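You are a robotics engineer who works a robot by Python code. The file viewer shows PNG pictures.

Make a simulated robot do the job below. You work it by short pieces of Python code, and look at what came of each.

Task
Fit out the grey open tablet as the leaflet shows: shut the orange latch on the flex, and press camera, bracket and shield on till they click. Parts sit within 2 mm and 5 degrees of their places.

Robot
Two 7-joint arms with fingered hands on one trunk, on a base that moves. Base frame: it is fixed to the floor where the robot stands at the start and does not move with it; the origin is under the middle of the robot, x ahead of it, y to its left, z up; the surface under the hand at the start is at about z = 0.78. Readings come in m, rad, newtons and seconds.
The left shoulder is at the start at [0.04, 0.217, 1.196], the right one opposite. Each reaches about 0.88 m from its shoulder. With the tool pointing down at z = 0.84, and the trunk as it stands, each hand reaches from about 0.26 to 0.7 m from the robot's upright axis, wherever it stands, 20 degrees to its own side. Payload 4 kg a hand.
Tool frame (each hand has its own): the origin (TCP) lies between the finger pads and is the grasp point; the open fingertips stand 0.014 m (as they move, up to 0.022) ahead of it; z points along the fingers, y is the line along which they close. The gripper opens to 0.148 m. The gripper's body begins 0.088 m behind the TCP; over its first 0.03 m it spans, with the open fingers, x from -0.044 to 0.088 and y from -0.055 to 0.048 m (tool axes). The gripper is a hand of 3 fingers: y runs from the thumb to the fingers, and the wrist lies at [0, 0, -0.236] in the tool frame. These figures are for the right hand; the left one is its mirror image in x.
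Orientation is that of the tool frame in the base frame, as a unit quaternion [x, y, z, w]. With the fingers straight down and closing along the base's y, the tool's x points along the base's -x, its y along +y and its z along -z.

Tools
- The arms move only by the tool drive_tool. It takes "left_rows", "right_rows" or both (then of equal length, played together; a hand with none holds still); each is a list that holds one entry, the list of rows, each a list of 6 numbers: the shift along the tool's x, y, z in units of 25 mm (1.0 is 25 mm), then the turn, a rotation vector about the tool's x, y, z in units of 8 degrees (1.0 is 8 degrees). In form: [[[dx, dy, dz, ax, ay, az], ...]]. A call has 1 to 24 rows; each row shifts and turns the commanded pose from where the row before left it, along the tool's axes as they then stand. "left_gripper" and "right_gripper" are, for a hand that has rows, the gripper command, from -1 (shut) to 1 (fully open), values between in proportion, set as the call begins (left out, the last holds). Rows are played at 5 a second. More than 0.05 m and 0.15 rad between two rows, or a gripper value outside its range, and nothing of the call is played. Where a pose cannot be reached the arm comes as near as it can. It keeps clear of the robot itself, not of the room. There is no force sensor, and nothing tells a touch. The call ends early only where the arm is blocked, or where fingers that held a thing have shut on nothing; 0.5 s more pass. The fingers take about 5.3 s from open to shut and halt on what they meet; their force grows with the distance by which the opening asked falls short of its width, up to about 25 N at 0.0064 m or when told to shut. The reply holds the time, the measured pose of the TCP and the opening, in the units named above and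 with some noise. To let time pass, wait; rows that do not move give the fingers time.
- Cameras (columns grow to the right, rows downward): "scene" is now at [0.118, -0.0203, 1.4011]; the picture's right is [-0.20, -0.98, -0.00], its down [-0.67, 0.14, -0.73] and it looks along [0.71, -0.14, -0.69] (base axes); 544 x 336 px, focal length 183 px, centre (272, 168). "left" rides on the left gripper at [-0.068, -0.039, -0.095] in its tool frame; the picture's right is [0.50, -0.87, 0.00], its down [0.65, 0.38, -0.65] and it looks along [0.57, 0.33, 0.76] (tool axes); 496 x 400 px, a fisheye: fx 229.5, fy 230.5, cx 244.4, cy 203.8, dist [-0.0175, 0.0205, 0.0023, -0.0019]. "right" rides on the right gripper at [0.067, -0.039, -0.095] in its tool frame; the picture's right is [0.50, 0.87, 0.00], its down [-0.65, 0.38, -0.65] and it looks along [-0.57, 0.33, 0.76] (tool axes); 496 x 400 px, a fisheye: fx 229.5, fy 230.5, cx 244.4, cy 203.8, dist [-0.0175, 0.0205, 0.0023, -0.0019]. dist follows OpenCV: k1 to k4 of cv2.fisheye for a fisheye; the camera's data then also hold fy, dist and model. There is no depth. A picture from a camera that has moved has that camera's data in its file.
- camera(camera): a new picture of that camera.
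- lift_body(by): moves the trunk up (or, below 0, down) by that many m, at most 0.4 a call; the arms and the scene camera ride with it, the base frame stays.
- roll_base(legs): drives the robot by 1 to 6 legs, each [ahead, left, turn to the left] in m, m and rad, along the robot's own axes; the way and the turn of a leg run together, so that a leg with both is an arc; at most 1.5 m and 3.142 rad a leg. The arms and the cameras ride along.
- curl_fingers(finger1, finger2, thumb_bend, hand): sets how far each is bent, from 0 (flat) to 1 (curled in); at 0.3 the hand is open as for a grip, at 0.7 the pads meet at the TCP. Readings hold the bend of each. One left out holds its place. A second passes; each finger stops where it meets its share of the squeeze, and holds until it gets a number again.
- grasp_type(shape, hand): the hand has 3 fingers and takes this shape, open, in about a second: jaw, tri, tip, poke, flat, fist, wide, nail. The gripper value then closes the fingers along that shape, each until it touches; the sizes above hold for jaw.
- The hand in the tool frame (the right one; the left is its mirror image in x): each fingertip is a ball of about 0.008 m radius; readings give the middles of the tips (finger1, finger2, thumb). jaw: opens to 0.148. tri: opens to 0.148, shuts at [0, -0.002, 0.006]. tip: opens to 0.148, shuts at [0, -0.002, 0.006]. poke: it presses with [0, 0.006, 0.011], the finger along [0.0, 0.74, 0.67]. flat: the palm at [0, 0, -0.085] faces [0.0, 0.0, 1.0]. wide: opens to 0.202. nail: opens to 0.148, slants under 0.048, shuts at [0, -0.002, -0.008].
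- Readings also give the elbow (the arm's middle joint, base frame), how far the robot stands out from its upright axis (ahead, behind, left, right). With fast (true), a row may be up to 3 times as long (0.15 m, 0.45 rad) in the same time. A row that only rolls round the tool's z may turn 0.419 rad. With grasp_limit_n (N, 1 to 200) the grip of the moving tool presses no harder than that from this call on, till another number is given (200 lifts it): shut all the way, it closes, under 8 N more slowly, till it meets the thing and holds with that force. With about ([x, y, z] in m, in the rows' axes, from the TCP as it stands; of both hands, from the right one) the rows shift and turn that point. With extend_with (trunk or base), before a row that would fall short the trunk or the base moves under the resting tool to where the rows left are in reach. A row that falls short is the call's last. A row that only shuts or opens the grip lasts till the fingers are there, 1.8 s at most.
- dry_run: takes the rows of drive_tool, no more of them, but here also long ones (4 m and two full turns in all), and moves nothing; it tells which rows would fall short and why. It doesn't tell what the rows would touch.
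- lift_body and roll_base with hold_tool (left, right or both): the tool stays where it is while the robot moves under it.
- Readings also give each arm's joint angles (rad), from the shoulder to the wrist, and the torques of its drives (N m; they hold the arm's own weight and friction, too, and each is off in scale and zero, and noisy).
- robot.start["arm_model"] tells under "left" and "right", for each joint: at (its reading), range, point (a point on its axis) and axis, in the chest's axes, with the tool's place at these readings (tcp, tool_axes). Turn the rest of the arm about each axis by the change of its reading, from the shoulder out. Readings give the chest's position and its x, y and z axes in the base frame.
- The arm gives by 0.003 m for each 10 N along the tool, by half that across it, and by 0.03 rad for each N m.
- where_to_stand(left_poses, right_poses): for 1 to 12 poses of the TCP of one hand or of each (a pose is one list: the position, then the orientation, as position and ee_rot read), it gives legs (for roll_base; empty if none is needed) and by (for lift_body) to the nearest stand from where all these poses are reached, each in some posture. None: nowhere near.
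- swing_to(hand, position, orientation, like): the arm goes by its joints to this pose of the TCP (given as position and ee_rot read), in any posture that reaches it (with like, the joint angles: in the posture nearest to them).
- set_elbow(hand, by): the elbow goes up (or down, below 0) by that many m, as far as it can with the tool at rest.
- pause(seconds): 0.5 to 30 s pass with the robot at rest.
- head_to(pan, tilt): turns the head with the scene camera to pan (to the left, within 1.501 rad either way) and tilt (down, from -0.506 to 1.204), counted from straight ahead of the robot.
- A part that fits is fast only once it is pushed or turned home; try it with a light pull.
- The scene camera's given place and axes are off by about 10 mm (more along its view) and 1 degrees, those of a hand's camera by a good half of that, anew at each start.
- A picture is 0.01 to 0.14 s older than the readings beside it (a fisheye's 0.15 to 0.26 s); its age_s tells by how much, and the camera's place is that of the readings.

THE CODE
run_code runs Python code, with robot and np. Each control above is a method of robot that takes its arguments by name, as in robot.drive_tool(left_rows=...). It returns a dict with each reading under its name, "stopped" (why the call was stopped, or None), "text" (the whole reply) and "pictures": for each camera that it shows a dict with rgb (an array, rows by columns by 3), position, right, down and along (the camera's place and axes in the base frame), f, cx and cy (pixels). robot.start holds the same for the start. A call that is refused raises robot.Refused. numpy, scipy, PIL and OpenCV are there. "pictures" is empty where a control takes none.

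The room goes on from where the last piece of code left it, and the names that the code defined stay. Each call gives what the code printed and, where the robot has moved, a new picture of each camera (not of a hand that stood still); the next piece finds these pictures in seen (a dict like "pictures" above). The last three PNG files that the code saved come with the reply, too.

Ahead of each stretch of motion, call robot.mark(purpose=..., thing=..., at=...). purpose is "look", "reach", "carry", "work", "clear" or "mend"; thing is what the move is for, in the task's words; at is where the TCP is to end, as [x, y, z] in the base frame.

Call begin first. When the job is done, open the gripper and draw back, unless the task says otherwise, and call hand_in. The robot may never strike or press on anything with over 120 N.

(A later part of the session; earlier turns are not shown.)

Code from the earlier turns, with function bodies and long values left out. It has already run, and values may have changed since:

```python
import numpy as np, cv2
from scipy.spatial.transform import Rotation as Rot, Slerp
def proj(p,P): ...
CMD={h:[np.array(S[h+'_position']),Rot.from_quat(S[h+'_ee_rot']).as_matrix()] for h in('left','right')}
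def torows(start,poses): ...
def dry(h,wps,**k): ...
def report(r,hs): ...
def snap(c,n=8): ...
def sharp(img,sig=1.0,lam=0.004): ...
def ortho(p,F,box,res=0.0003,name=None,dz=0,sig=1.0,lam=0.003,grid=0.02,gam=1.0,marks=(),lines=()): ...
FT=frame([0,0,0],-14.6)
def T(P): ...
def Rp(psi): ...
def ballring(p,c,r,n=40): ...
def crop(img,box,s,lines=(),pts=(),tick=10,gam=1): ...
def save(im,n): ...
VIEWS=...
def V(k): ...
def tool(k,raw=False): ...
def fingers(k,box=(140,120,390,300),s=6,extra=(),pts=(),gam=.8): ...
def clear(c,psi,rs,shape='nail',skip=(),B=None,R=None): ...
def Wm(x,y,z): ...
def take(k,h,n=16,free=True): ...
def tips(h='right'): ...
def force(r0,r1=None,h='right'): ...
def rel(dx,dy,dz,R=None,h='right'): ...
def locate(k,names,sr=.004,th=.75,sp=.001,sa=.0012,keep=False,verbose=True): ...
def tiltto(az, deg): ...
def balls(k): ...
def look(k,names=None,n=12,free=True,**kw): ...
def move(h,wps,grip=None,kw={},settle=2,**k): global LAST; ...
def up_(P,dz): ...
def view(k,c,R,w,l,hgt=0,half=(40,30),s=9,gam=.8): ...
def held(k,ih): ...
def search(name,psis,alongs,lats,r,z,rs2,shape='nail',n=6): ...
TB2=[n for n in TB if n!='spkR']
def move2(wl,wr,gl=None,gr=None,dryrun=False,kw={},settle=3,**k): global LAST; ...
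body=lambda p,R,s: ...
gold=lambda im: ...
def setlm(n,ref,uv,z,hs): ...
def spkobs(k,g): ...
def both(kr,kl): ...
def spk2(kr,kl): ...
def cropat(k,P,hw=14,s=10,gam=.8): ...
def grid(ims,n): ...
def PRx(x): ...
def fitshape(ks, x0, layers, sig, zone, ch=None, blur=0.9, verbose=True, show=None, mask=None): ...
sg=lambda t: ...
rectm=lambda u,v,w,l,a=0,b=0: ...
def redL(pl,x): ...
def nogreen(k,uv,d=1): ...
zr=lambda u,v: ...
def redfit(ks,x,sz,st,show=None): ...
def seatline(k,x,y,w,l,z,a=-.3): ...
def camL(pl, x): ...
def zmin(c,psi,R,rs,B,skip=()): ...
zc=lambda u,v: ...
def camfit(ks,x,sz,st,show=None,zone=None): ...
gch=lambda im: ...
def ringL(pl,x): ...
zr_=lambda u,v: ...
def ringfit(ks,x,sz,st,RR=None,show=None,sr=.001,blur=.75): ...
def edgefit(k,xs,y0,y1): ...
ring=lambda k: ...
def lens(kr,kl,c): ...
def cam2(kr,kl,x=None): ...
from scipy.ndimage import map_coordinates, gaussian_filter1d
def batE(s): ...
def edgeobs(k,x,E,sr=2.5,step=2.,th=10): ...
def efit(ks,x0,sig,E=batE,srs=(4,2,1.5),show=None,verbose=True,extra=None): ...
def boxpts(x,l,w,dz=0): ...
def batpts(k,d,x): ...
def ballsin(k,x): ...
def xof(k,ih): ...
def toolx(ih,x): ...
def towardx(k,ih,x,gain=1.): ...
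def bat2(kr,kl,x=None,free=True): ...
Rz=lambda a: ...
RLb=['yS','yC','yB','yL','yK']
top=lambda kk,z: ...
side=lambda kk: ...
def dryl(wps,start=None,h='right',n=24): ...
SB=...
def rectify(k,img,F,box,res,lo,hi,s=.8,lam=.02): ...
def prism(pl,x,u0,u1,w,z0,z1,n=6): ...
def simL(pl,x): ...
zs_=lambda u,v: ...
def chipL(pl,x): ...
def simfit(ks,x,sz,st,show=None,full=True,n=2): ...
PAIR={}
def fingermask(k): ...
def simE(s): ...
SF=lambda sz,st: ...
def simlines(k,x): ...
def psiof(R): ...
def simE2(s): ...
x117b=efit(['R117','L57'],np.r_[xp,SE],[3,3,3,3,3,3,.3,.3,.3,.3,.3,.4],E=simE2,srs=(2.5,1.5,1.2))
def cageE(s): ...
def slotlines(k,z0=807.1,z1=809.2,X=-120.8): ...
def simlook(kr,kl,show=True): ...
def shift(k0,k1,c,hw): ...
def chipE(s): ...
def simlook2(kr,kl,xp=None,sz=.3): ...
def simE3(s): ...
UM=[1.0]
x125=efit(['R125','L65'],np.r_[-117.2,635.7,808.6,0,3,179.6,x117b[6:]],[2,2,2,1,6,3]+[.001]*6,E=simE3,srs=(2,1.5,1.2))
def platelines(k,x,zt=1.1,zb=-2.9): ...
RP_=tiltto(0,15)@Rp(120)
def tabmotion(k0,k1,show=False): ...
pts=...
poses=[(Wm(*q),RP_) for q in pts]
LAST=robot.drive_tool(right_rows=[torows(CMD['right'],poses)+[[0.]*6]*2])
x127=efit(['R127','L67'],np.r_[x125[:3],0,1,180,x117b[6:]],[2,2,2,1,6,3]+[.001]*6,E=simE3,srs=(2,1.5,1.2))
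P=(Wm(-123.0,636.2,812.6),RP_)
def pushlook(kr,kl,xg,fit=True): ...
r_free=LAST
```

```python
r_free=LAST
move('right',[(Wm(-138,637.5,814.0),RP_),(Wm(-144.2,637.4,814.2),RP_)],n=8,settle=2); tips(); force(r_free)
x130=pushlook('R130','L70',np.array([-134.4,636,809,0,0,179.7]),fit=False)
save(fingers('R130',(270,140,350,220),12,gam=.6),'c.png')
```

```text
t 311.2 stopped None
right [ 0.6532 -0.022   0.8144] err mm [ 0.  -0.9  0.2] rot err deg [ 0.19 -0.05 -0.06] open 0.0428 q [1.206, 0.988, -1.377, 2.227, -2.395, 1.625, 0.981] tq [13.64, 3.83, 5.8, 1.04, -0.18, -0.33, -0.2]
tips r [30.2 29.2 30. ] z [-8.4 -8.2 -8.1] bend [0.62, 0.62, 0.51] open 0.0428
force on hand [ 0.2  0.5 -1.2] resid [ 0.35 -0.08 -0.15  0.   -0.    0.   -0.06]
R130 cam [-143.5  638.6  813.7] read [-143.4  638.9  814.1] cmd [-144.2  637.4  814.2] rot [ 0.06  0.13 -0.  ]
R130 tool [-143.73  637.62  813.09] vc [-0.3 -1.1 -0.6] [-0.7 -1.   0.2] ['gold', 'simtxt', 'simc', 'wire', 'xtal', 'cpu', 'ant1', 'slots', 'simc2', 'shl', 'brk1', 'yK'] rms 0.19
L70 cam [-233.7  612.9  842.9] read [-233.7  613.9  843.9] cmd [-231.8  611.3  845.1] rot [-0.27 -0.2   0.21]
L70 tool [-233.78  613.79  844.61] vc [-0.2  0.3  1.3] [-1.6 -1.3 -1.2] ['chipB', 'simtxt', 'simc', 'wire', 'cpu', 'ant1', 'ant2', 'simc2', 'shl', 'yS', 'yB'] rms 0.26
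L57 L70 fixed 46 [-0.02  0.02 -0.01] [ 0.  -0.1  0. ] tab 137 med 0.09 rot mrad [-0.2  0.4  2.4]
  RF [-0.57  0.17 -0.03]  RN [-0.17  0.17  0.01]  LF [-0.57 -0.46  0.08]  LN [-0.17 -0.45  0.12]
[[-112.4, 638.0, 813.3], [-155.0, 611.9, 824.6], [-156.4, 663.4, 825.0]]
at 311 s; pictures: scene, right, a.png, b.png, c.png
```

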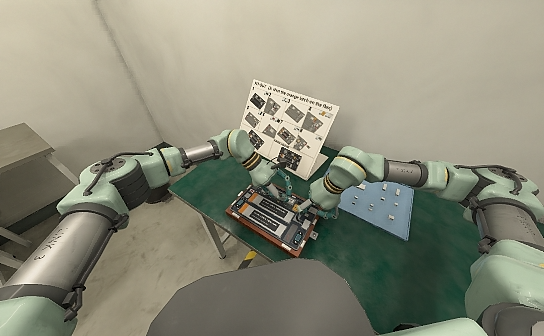

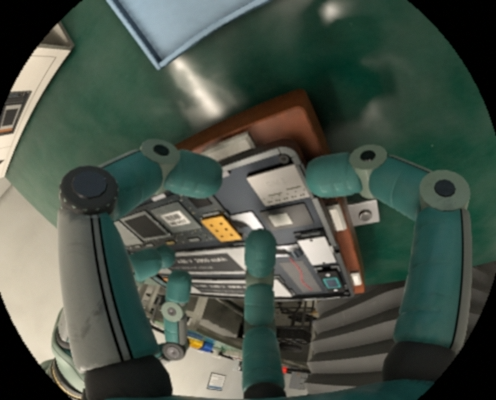

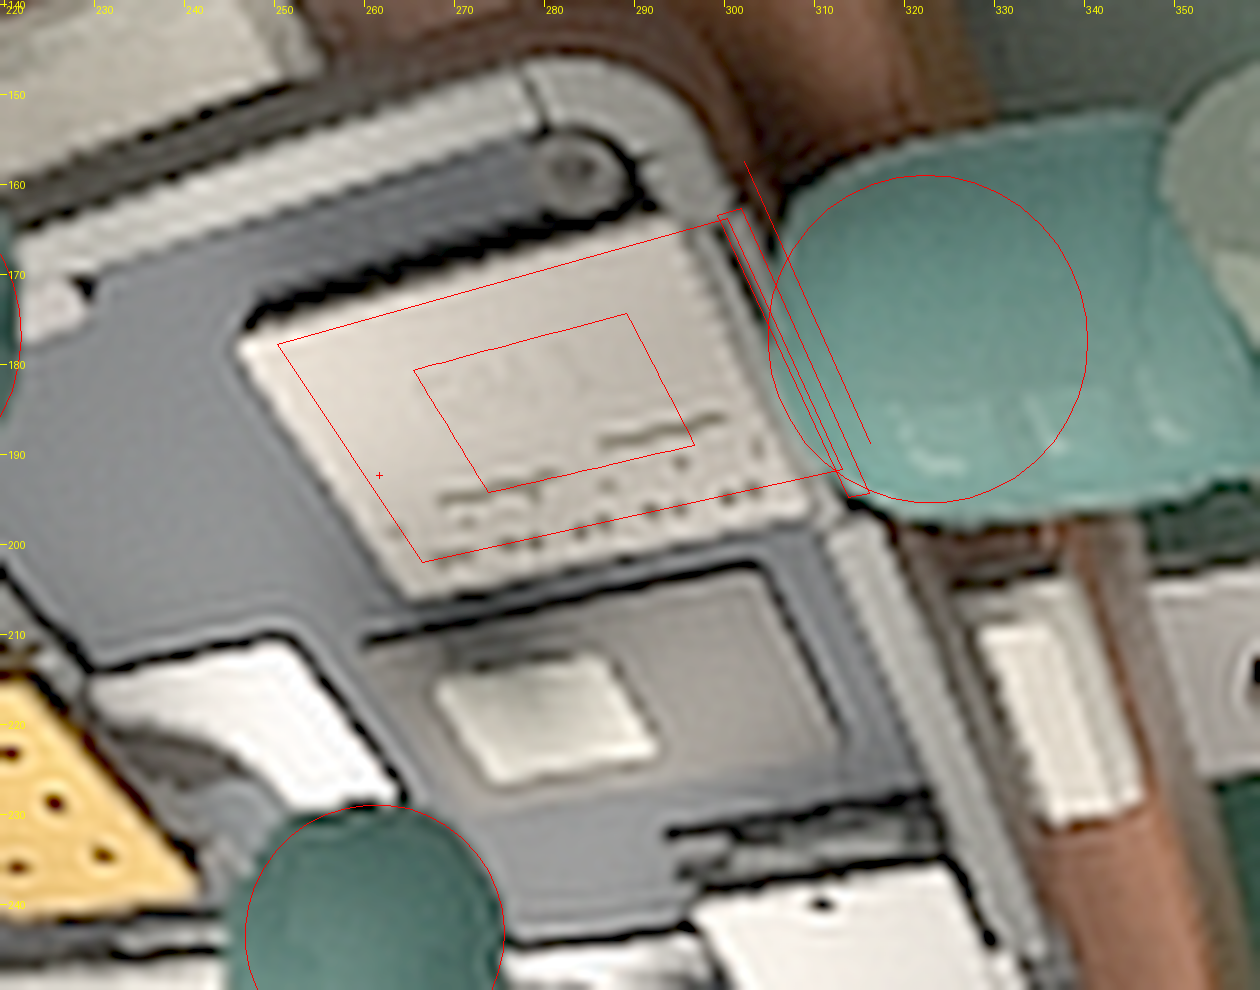

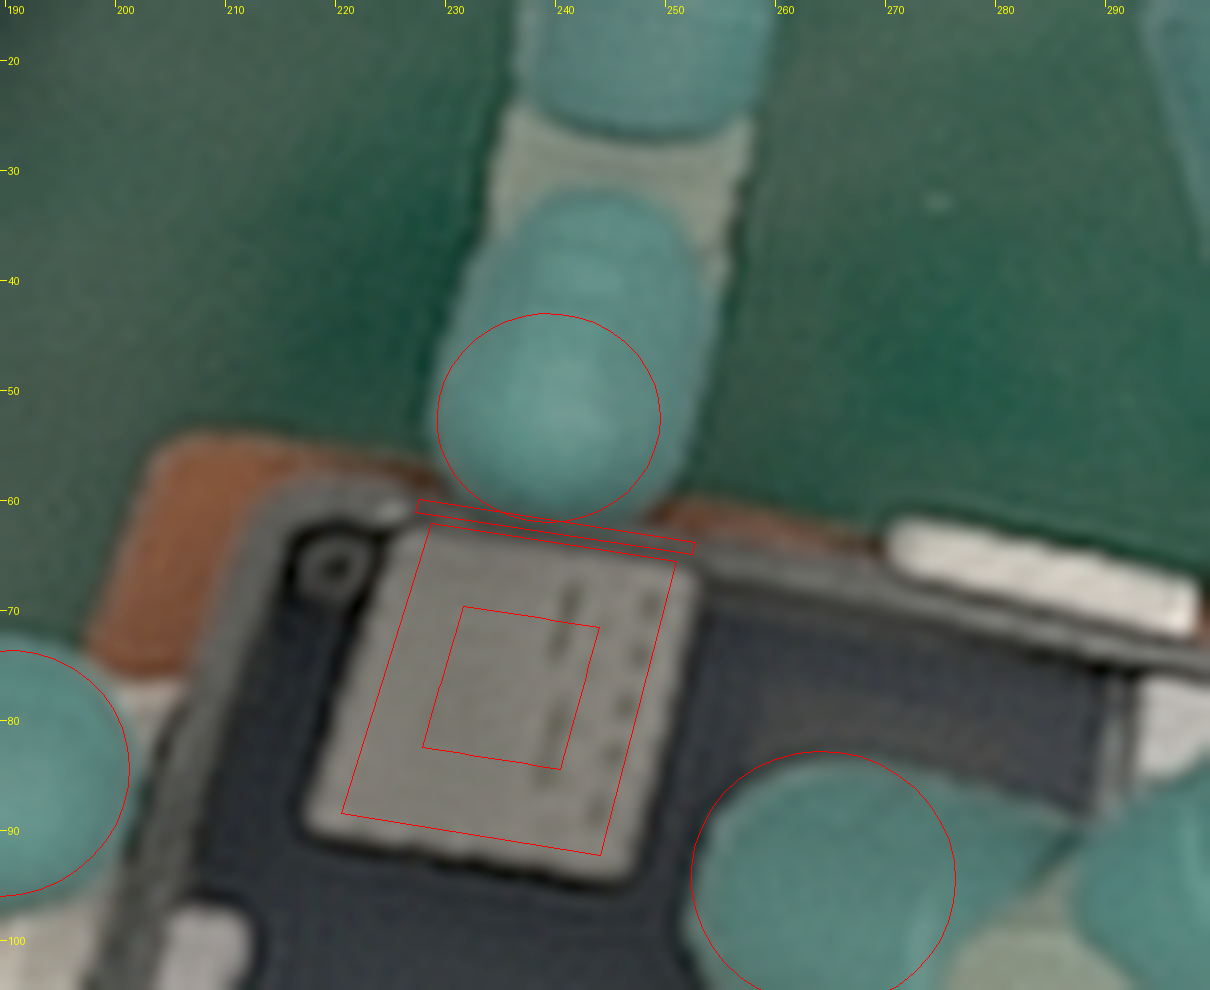

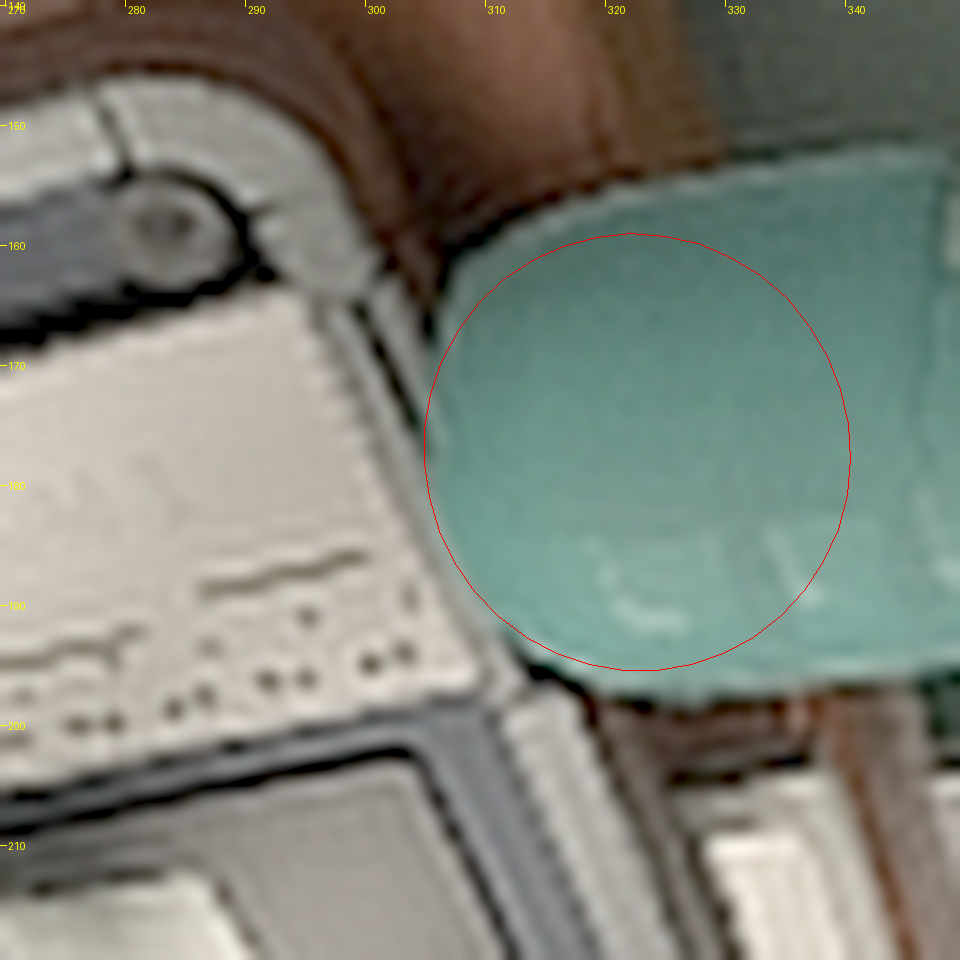

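```python
move('right',[(Wm(-145.6,637.2,813.9),RP_)],n=3,settle=2); tips(); force(r_free)
x131=pushlook('R131','L71',np.array([-134.4,636,809,0,0,179.7]),fit=False)
save(np.hstack([fingers(k,(275,145,330,210),13,gam=.6) for k in('R130','R131')]),'c.png')
```

```text
t 312.4 stopped None
right [ 0.6537 -0.0209  0.8154] err mm [ 0.4 -1.2  1.5] rot err deg [ 0.19 -0.05 -0.06] open 0.0432 q [1.21, 0.983, -1.377, 2.224, -2.393, 1.627, 0.979] tq [14.13, 3.23, 6.22, 1.02, -0.43, -0.63, -0.15]
tips r [32.  29.2 30. ] z [-8.  -8.2 -8.1] bend [0.61, 0.62, 0.51] open 0.0432
force on hand [ 1.8  0.2 -1.3] resid [ 0.39 -0.24 -0.19  0.11 -0.05  0.03 -0.01]
R131 cam [-144.7  637.4  813.3] read [-144.6  639.1  815.1] cmd [-145.6  637.2  813.9] rot [0.04 0.11 0.02]
R131 tool [-144.98  637.85  813.76] vc [-0.4 -0.1 -0.3] [-0.3  0.5  0.8] ['chipS', 'gold', 'simtxt', 'simc', 'wire', 'xtal', 'cpu', 'ant1', 'slots', 'simc2', 'shl', 'brk1', 'yC', 'yK'] rms 0.27
L71 cam [-233.7  612.8  842.9] read [-233.7  613.8  843.9] cmd [-231.8  611.3  845.1] rot [-0.28 -0.19  0.21]
L71 tool [-233.59  613.83  844.58] vc [0.2 0.4 1.3] [-0.1 -1.6 -2.1] ['chipB', 'simtxt', 'simc', 'wire', 'cpu', 'ant2', 'slots', 'simc2', 'shl', 'yS', 'yB'] rms 0.23
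L57 L71 fixed 46 [-0.06  0.11 -0.06] [-0.1 -0.1  0.2] tab 136 med 0.08 rot mrad [-0.7  0.2  2.4]
  RF [-0.62  0.14 -0.02]  RN [-0.22  0.14  0.1 ]  LF [-0.61 -0.47  0.04]  LN [-0.22 -0.47  0.16]
[[-112.0, 637.7, 813.2], [-156.2, 612.1, 825.3], [-157.7, 663.6, 825.6]]
at 312 s; pictures: scene, a.png, b.png, c.png
```

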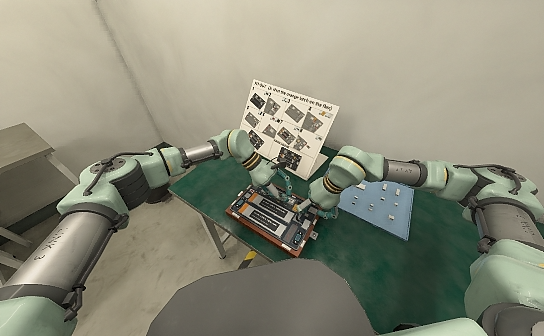

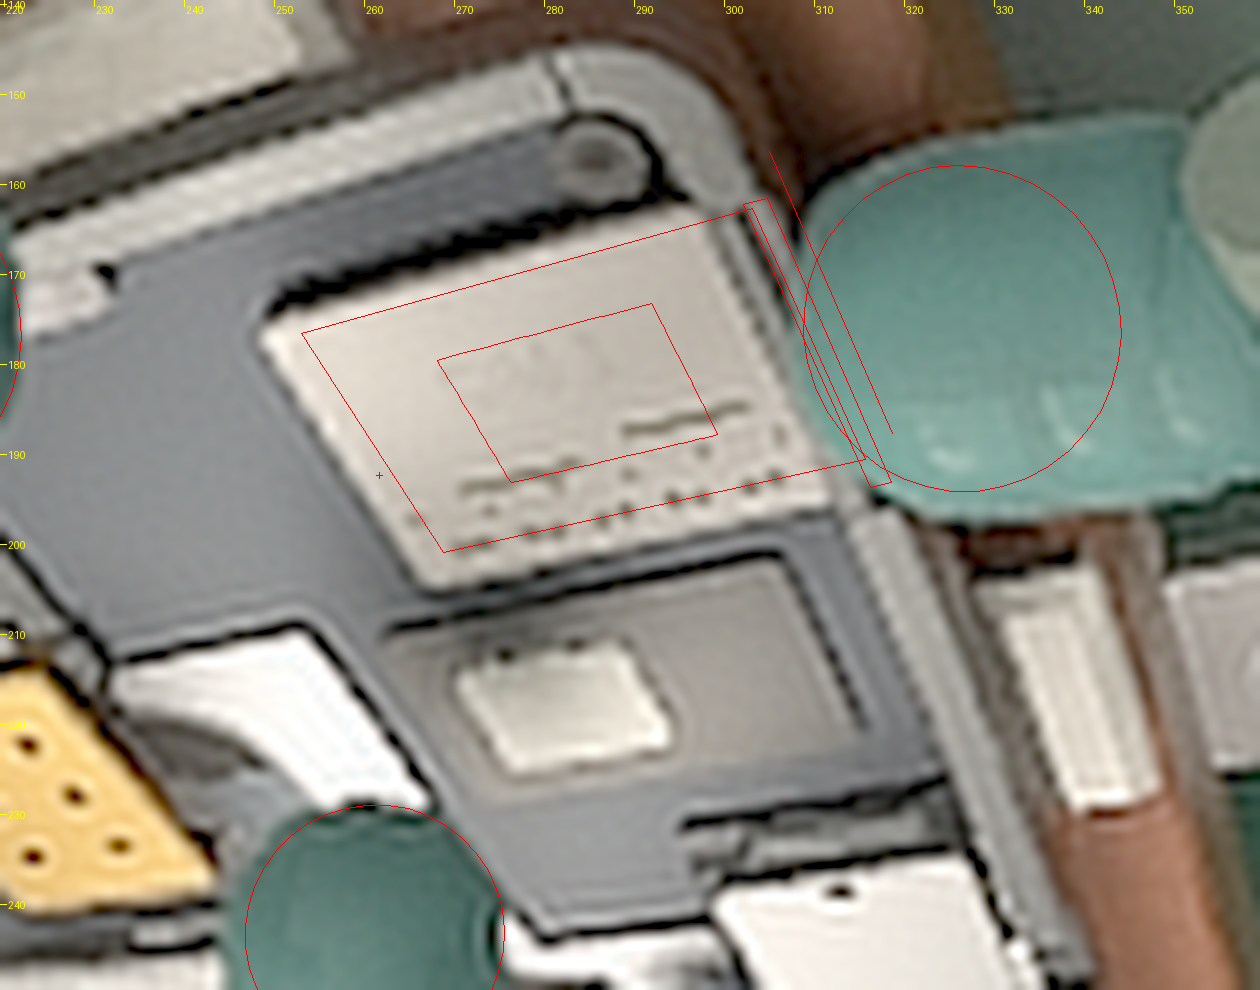

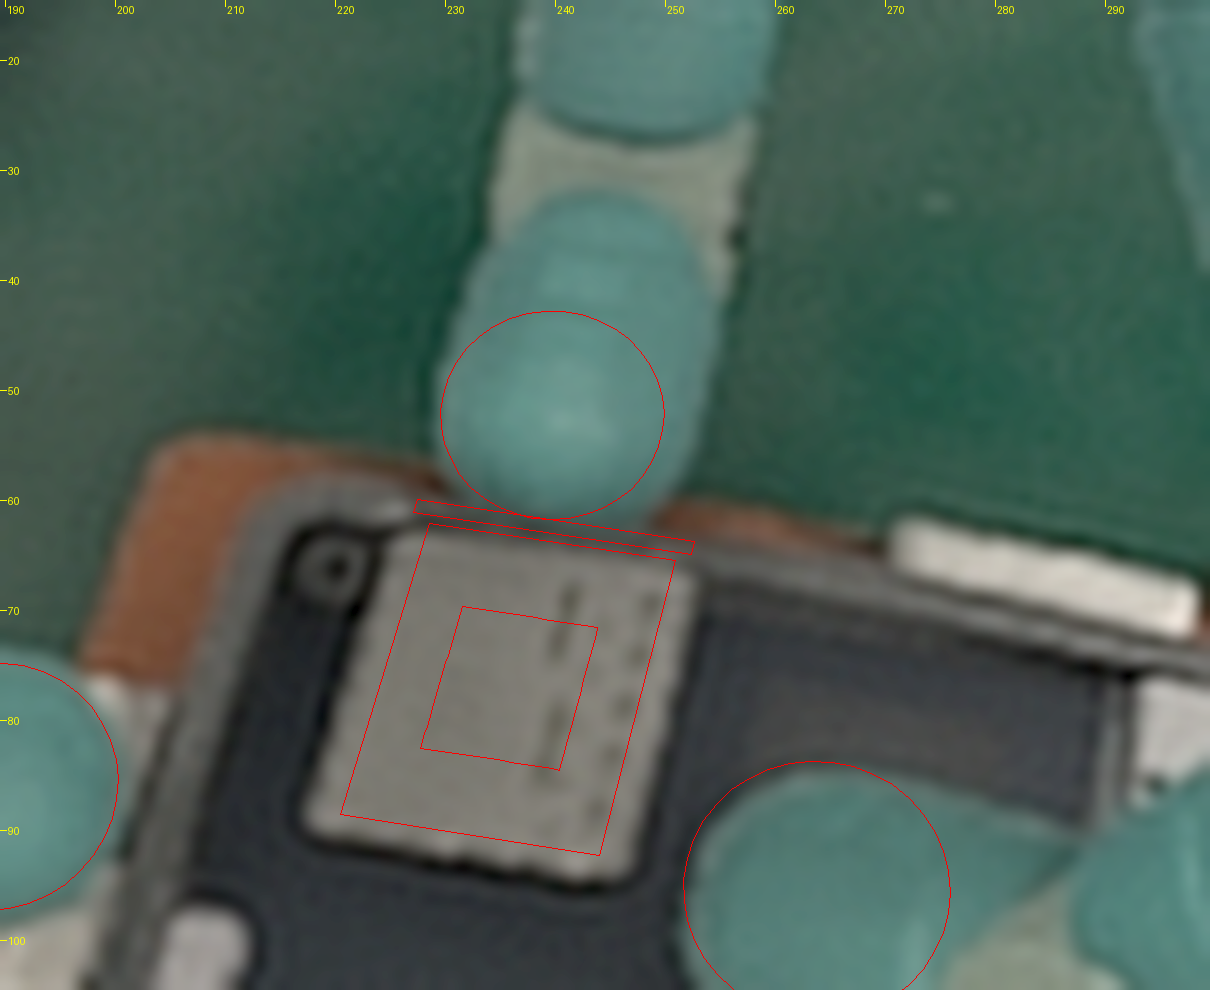

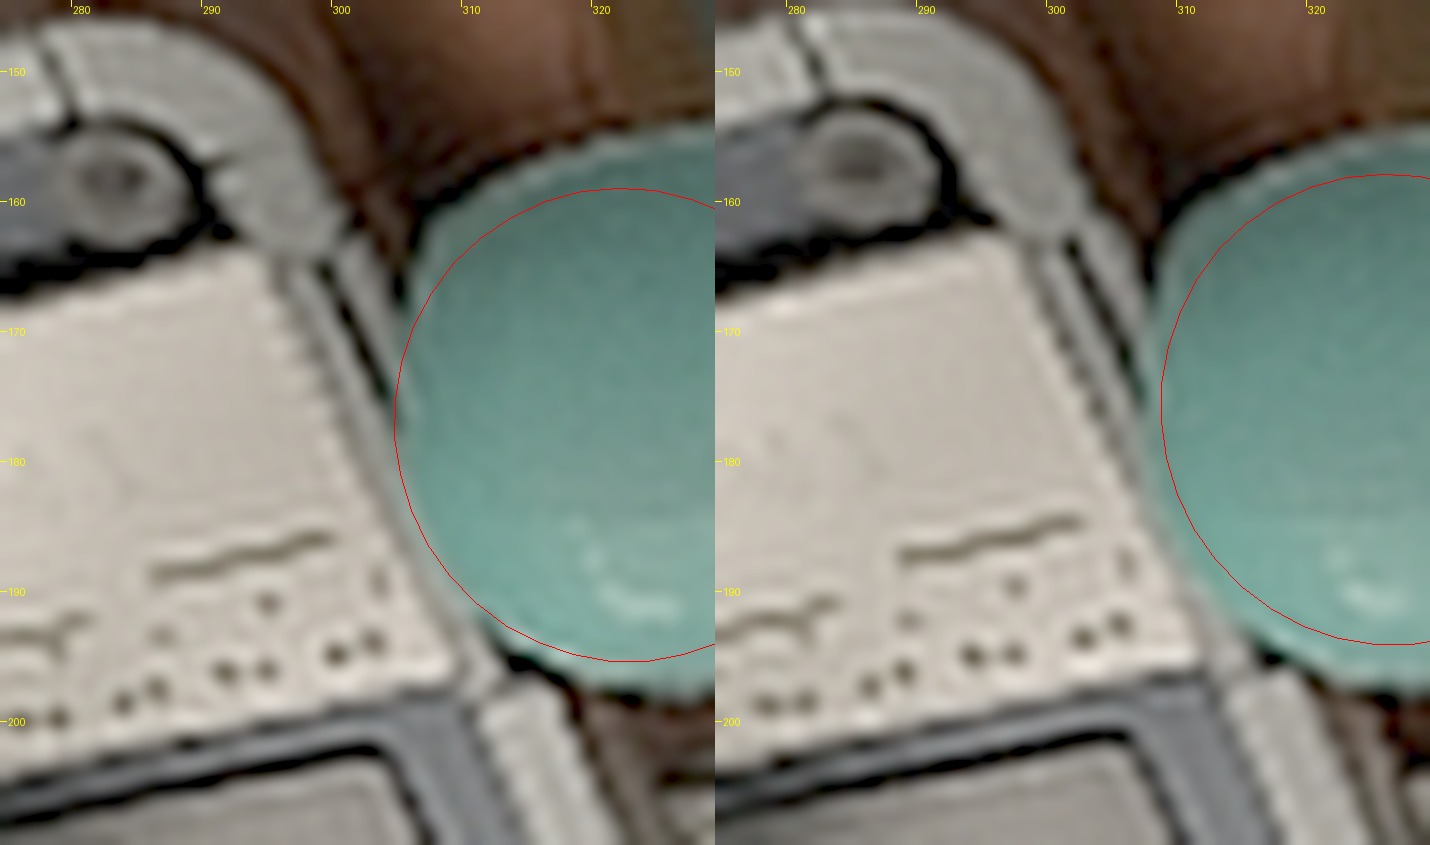

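```python
PF=(Wm(-85,615,880),tiltto(0,8)@Rp(105))
robot.mark(purpose='clear',thing='SIM tray',at=PF[0].tolist())
move('right',[(Wm(-138,637.2,814.6),RP_),(Wm(-128,635,832),RP_)],n=4,settle=0,ease=False,step=.008)
move('right',[PF],grip=1.,n=10,settle=5); tips()
look('R132',TB2+RLb,free=False,sp=.002,sa=.002); take('L72','left'); locate('L72',TB2+RLb,sp=.002,sa=.003); PAIR['L72']='R132'; tabmotion('L57','L72')
xS=np.array([-134.4,636,809,0,0,179.7])
u=proj(V('R132'),Wm(-120,636,809)).round().astype(int); bx=(u[0]-30,u[1]-28,u[0]+30,u[1]+28)
imR=sharp(VIEWS['R132'][1]['avg'],1,.003); imL=sharp(VIEWS['L72'][1]['avg'],1,.003)
save(np.vstack([np.hstack([crop(imR,bx,11,gam=.6),crop(imR,bx,11,platelines('R132',xS),gam=.6)]),np.hstack([crop(imL,(210,40,270,90),11,gam=.7),crop(imL,(210,40,270,90),11,platelines('L72',xS),gam=.7)])]),'a.png')
save(crop(imL,(110,30,440,400),3,tick=50,gam=.8),'b.png')
```

```text
t 313.7 stopped None
right [ 0.6458 -0.0363  0.8328] err mm [-1.  -0.1  0.8] rot err deg [ 0.37 -0.2   0.08] open 0.0424 q [1.232, 1.033, -1.356, 2.283, -2.363, 1.651, 0.976] tq [13.53, 4.75, 5.88, 1.12, -0.06, -0.06, -0.19]
t 316.8 stopped None
right [ 0.6156 -0.0724  0.8812] err mm [-1.   0.4  1.2] rot err deg [0.04 0.08 0.34] open 0.147 q [1.356, 1.054, -1.304, 2.391, -2.279, 1.923, 1.192] tq [12.26, 2.92, 5.34, 0.02, -0.13, -0.1, -0.19]
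tips r [82.4 82.4 82.1] z [6.7 5.2 5.6] bend [0.3, 0.3, 0.3] open 0.147
R132 cam [-85.2 616.  881.2] read [-85.1 615.2 880.9] cmd [-85. 615. 880.] rot [-0.14  0.02  0.25]
R132 tool [-84.69 614.25 880.46] vc [ 0.4 -1.4 -0.6] [-0.5 -0.1  0.7] ['chipS', 'chipB', 'simtxt', 'simc', 'xtal', 'ant1', 'ant2', 'slots', 'simc2', 'brk1', 'yC', 'yB', 'yK'] rms 0.12
L72 cam [-233.8  612.9  842.9] read [-233.7  613.9  843.9] cmd [-231.8  611.3  845.1] rot [-0.27 -0.2   0.2 ]
L72 tool [-233.64  613.81  844.33] vc [0.2 0.2 1. ] [-0.3 -2.2 -0.7] ['chipS', 'chipB', 'simc', 'wire', 'cpu', 'ant1', 'ant2', 'simc2', 'shl', 'brk1', 'yS', 'yC', 'yB', 'yK'] rms 0.19
L57 L72 fixed 48 [ 0.02 -0.02  0.02] [0.  0.  0.1] tab 152 med 0.08 rot mrad [-0.3  0.5  2.5]
  RF [-0.61  0.21 -0.08]  RN [-0.2   0.21 -0.03]  LF [-0.61 -0.43  0.05]  LN [-0.2  -0.43  0.1 ]
at 317 s; pictures: scene, right, a.png, b.png
```

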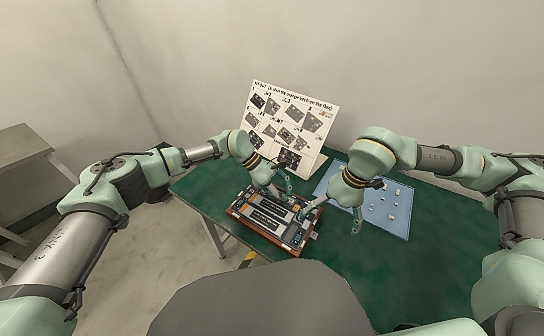

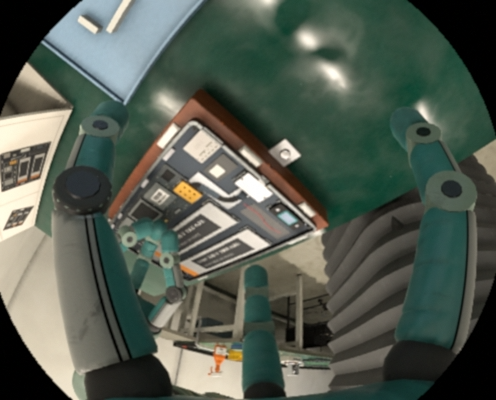

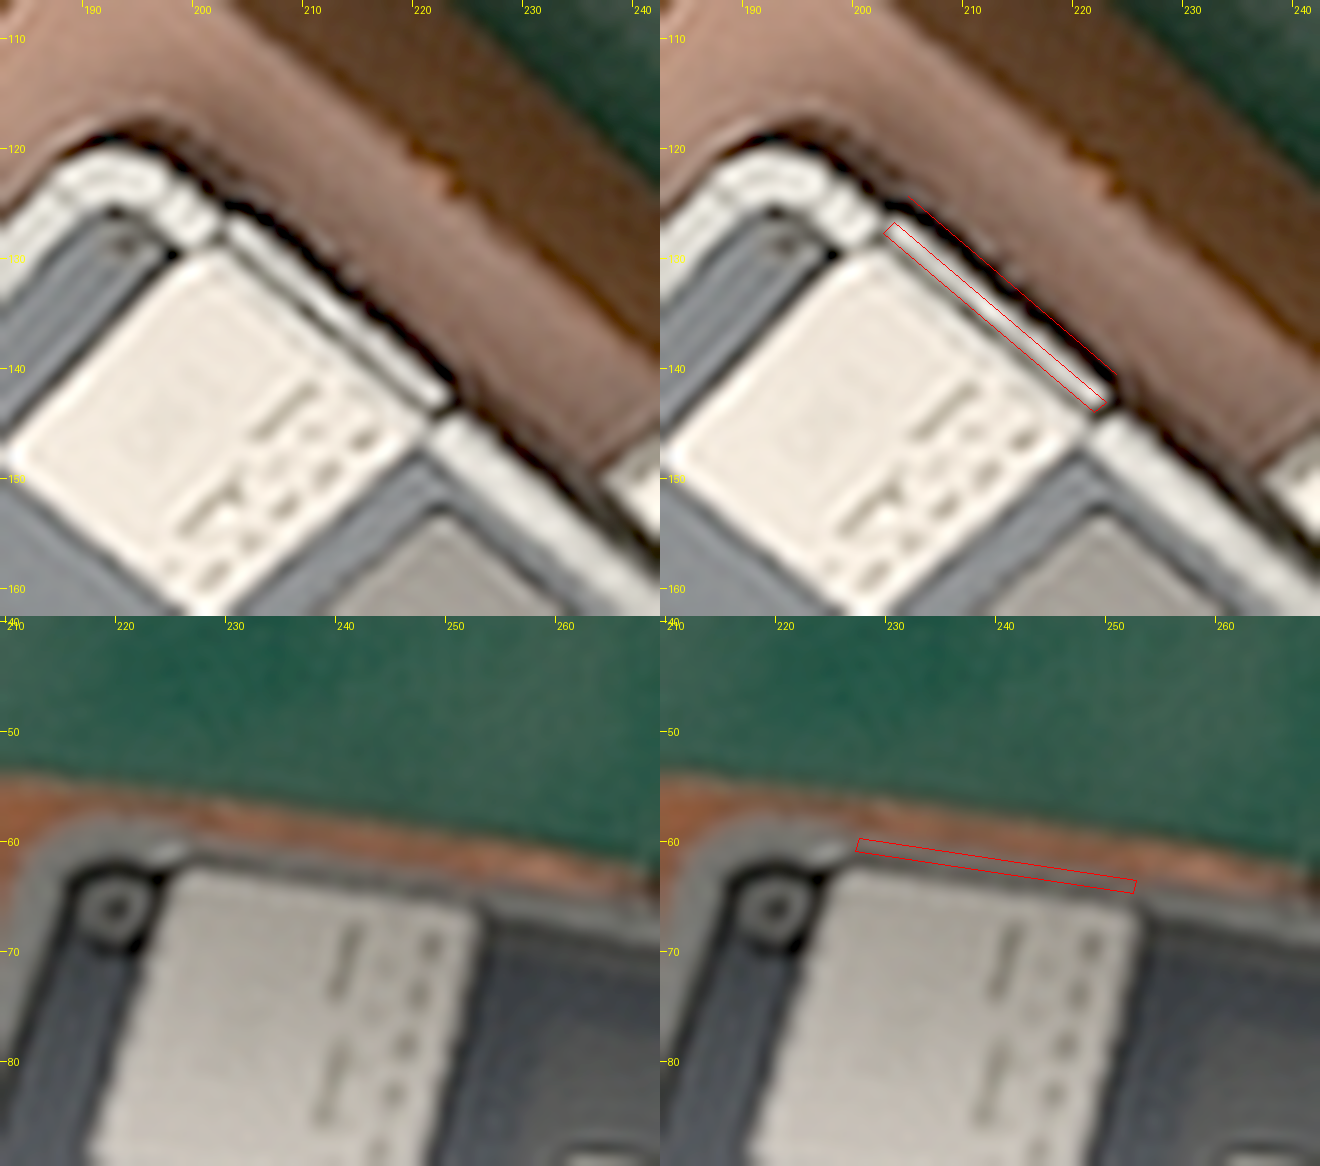

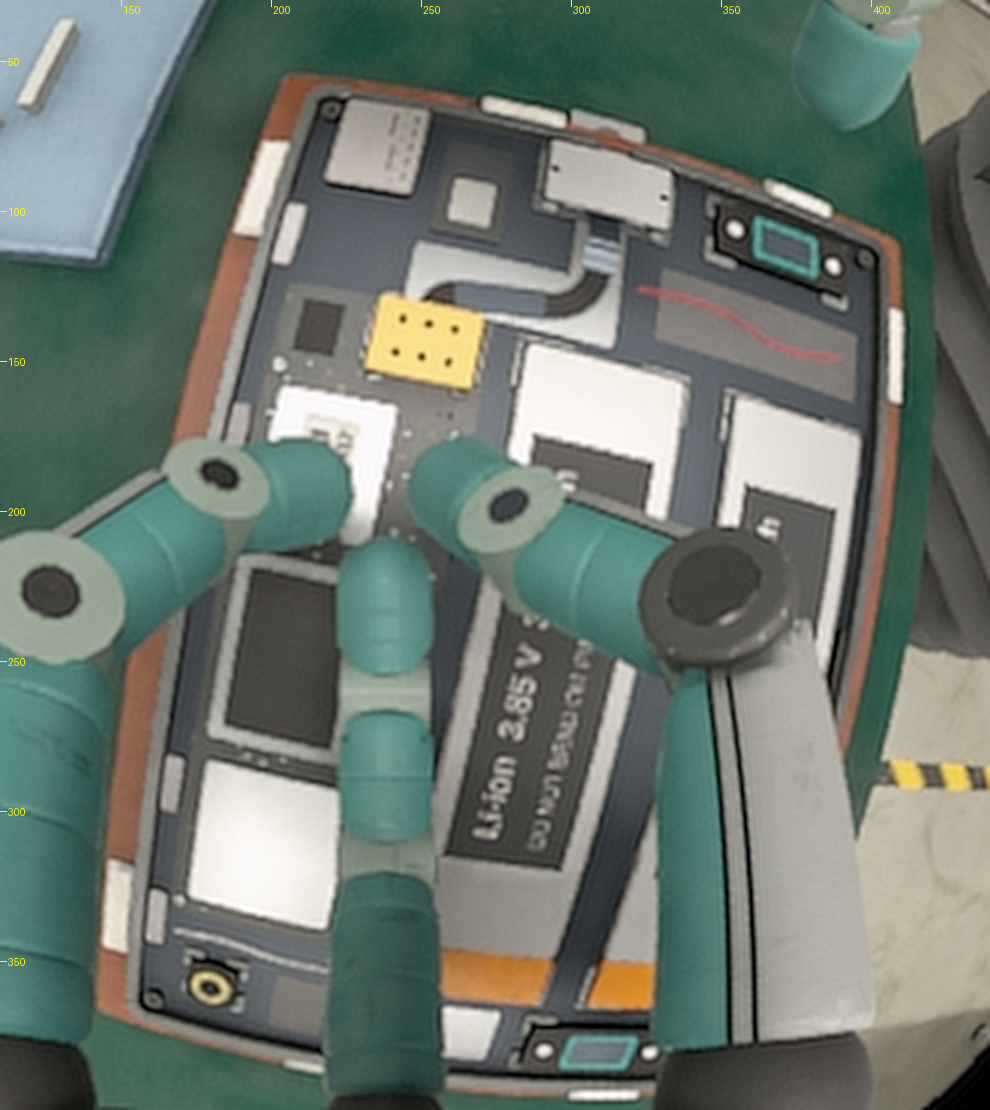

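```python
print(np.round(T(CMD['left'][0])*1e3,1),np.round(T(CMD['left'][1].T),2))
wl=[rel(-8,-8,35,h='left'),rel(-35,-48,80,h='left')]
dry('left',wl,n=10)
```

```text
[-231.8  611.3  845.1] [[-0.51 -0.62 -0.59]
 [-0.53  0.77 -0.34]
 [ 0.67  0.14 -0.73]]
every row is in reach
left fingertips at the last pose, as now bent (base frame): [[0.626, 0.108, 0.924], [0.615, 0.123, 0.91], [0.602, 0.109, 0.924]]
at 317 s; pictures: scene
```

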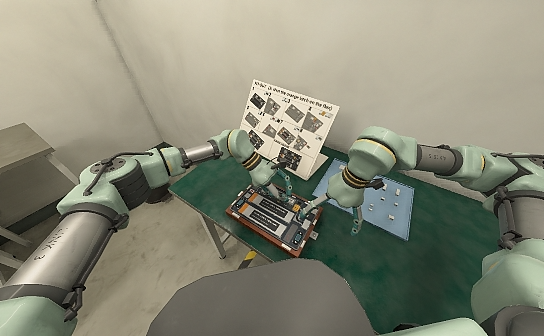

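```python
wl=[rel(-8,-8,40,h='left'),rel(-35,-45,100,h='left')]
robot.mark(purpose='clear',thing='tablet',at=wl[-1][0].tolist())
move('left',wl,grip=1.,n=12,settle=12); tips('left')
take('L73','left',32); locate('L73',TB2+RLb,sp=.003,sa=.003)
look('R133',TB2+RLb,free=False,sp=.002,sa=.002); PAIR['L73']='R133'
ortho(V('L73'),FT,(-.39,-.10,.48,.67),.00022,'a.png',dz=.810-FT[0][2],grid=.02,gam=.8)
save(crop(sharp(VIEWS['L73'][1]['avg'],1,.003),(0,0,496,400),3,tick=50,gam=.8),'b.png')
import glob,os
print([f for f in sorted(glob.glob('*.png'),key=os.path.getmtime)][:60]); print(os.getcwd())
```

```text
t 321.7 stopped None
left [0.6174 0.1166 0.9436] err mm [ 2.1  1.1 -1.5] rot err deg [-0.08  0.24 -0.3 ] open 0.148 q [1.585, 0.316, -1.588, 1.442, -1.279, 1.405, -2.597] tq [24.68, -1.15, 8.45, -1.44, 0.61, 0.15, -0.29]
tips r [82.1 81.7 82.6] z [6.3 6.9 6.3] bend [0.3, 0.3, 0.29] open 0.148
L73 cam [-268.3  568.1  943.2] read [-269.   568.7  942.9] cmd [-266.8  566.3  945.1] rot [-0.24 -0.08 -0.18]
L73 tool [-268.99  568.47  944.76] vc [-0.4  0.3  1.7] [ 0.5  0.4 -3. ] ['chipS', 'chipB', 'gold', 'simc', 'wire', 'xtal', 'cpu', 'ant1', 'ant2', 'simc2', 'lab', 'yC', 'yB'] rms 0.17
R133 cam [-85.2 616.  881.1] read [-85.1 615.2 880.9] cmd [-85. 615. 880.] rot [-0.14  0.02  0.25]
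R133 tool [-85.01 614.17 880.11] vc [ 0.2 -1.6 -0.9] [ 0.2 -0.5 -0.2] ['chipS', 'chipB', 'gold', 'simtxt', 'simc', 'xtal', 'cpu', 'ant1', 'ant2', 'slots', 'simc2', 'brk1', 'yC', 'yB', 'yK'] rms 0.09
['c.png', 'a.png', 'b.png']
/workdir/runs/start0
at 322 s; pictures: scene, left, a.png, b.png
```

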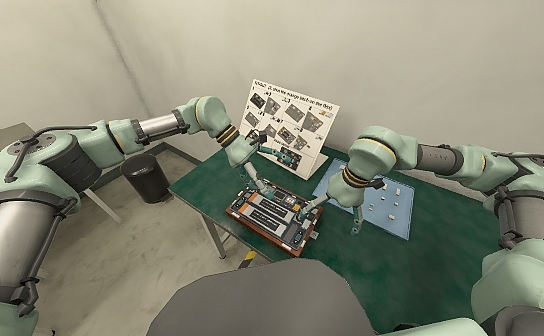

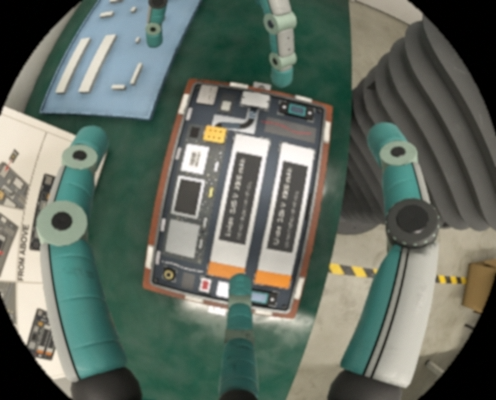

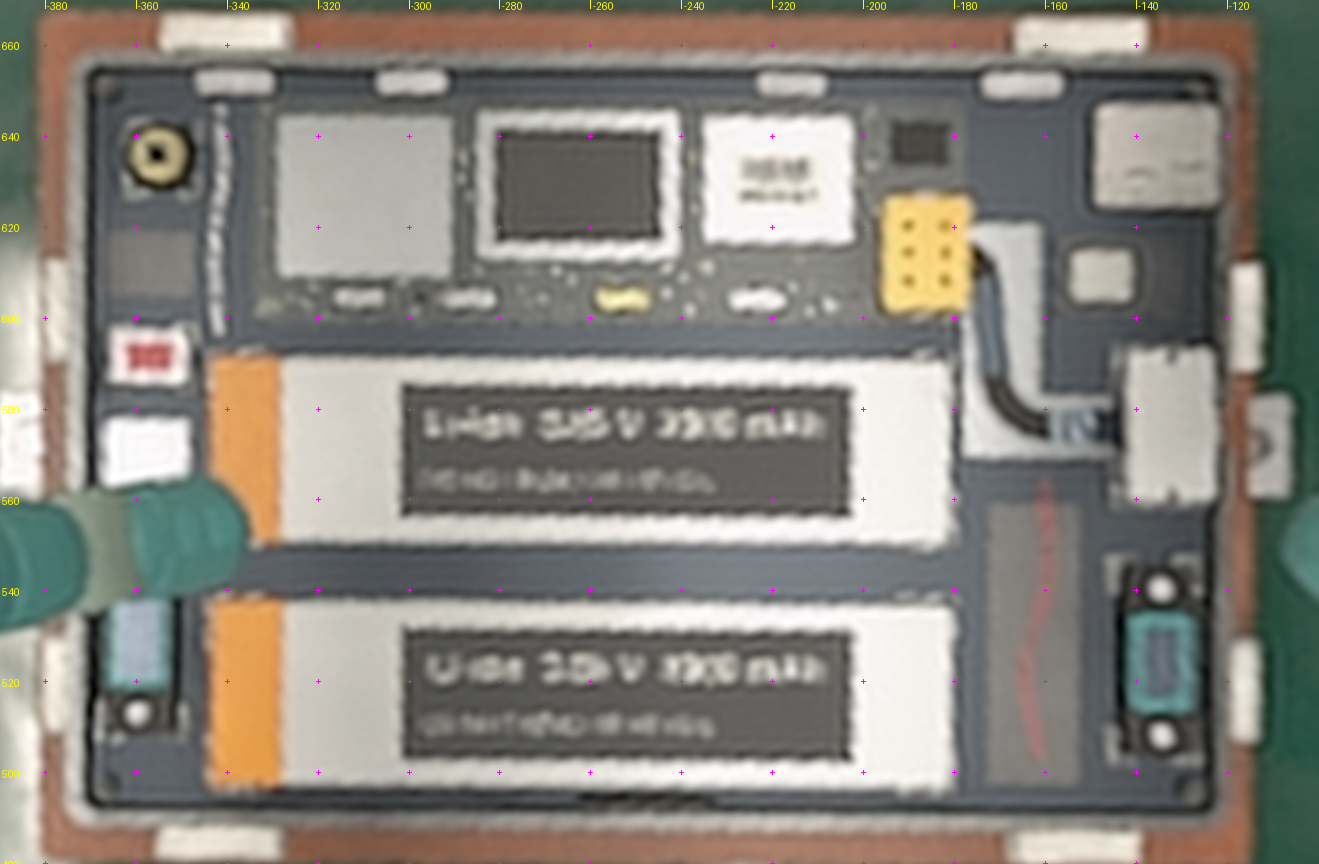

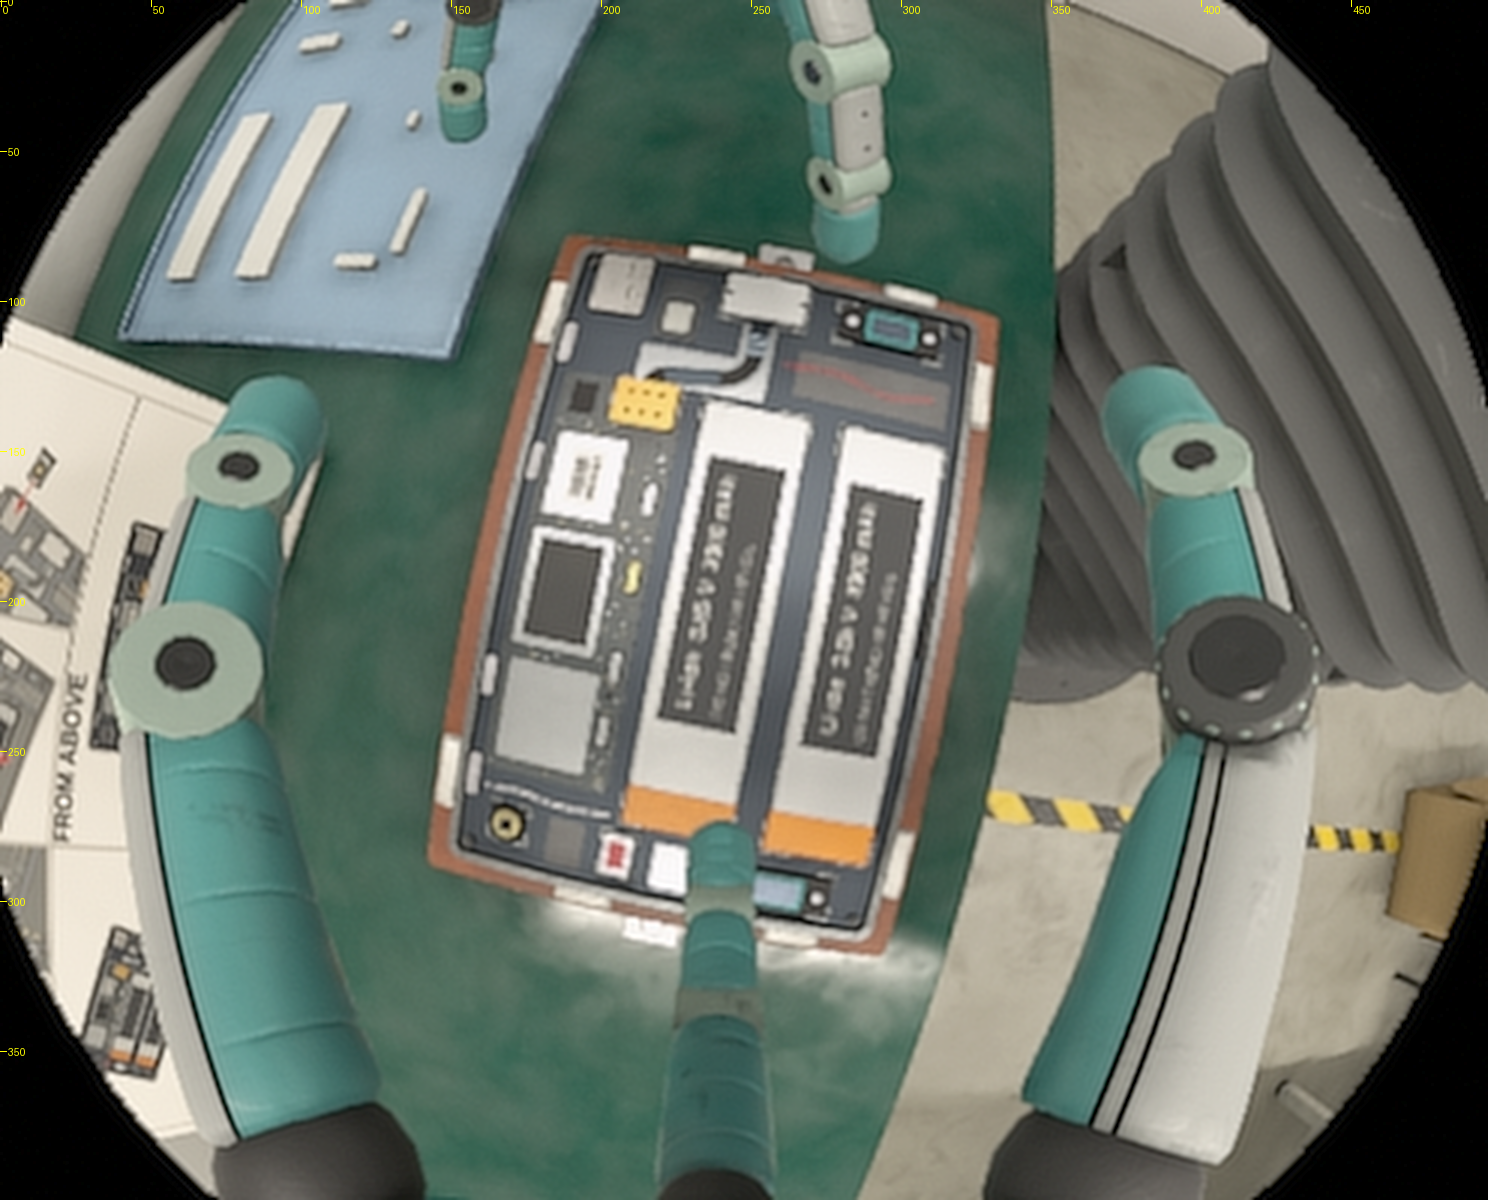

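```python
def pshift(k0,k1,X,Y,hx,hy,z=810):
    xs,ys=np.meshgrid(np.arange(-hx,hx+.1,.5),np.arange(-hy,hy+.1,.5)); P=np.array([Wm(X+a,Y+b,z) for a,b in zip(xs.ravel(),ys.ravel())])
    I={k:cv2.GaussianBlur(VIEWS[k][1]['avg'][...,1].astype(np.float32),(0,0),.6) for k in(k0,k1)}; vv={k:V(k) for k in I}
    def s(k,Q): v=map_coordinates(I[k],proj(vv[k],Q)[:,::-1].T,order=1).astype(float); return (v-v.mean())/v.std()
    t=s(k0,P); c=Wm(X,Y,z)
    from scipy.optimize import minimize
    o=minimize(lambda d:np.mean((s(k1,c+Wm(d[0],d[1],0)+(P-c)@Rot.from_euler('z',d[2],degrees=True).as_matrix().T)-t)**2),[0,0,0],method='Nelder-Mead',options=dict(initial_simplex=np.vstack([np.zeros(3),np.eye(3)*.5]),xatol=.01))
    return np.round(o.x,2)
for n,a in dict(shield=(-186.8,614.2,11,14),bracket=(-133.8,576.6,11,17),spkR=(-135.2,525,9,20),spkL=(-359.2,533,8,16),cam=(-354.1,636.2,7,7),batA=(-290,571,18,12),batA_end=(-195,571.7,16,19),batB_end=(-195,517.6,16,19),flex=(-170,590,8,18),ref_can=(-318,630,14,16)).items():
    print(n,pshift('L57','L72',*a))
xr=redfit(['L73'],np.array([-356.9,591.8,809.5,0,0,177.1]),.001,.001); print('red',np.round(xr,2))
print('cam L72->L73',pshift('L72','L73',-354.1,636.2,7,7),'can',pshift('L72','L73',-318,630,14,16))
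p=snap('scene',24); save(crop(sharp(p['avg'],1,.01),(210,70,430,270),6,tick=50),'a.png')
save(crop(sharp(VIEWS['R133'][1]['avg'],1,.003),(90,80,340,300),5,tick=50,gam=.8),'b.png')
for h,k in(('left','L73'),('right','R133')):
    t,Rt=tool(k); print(h,np.round(T(t+np.array(LAST[h+'_fingertips'])@Rt.T)*1e3).tolist())
```

```text
shield [-0.03 -0.05  0.03]
bracket [ 0.07 -0.08 -0.07]
spkR [0.02 0.06 0.77]
spkL [ 0.14 -0.04  0.37]
cam [ 0.04 -0.21 -2.79]
batA [ 0.   -0.16 -0.17]
batA_end [ 0.02 -0.26 -0.1 ]
batB_end [-0.11 -0.24 -0.06]
flex [-0.03 -0.01 -0.23]
ref_can [ 0.01 -0.08  0.16]
fit [-357.35  591.83  809.5    -0.     -0.    177.79   10.86    6.6    15.8    11.07] rms 7.9
red [-357.35  591.83  809.5    -0.     -0.    177.79]
cam L72->L73 [-0.17  0.23  0.08] can [-0.9  -0.09 -1.55]
left [[-250.0, 645.0, 968.0], [-323.0, 558.0, 884.0], [-221.0, 505.0, 969.0]]
right [[-7.0, 593.0, 862.0], [-143.0, 556.0, 883.0], [-107.0, 693.0, 877.0]]
at 322 s; pictures: a.png, b.png
```

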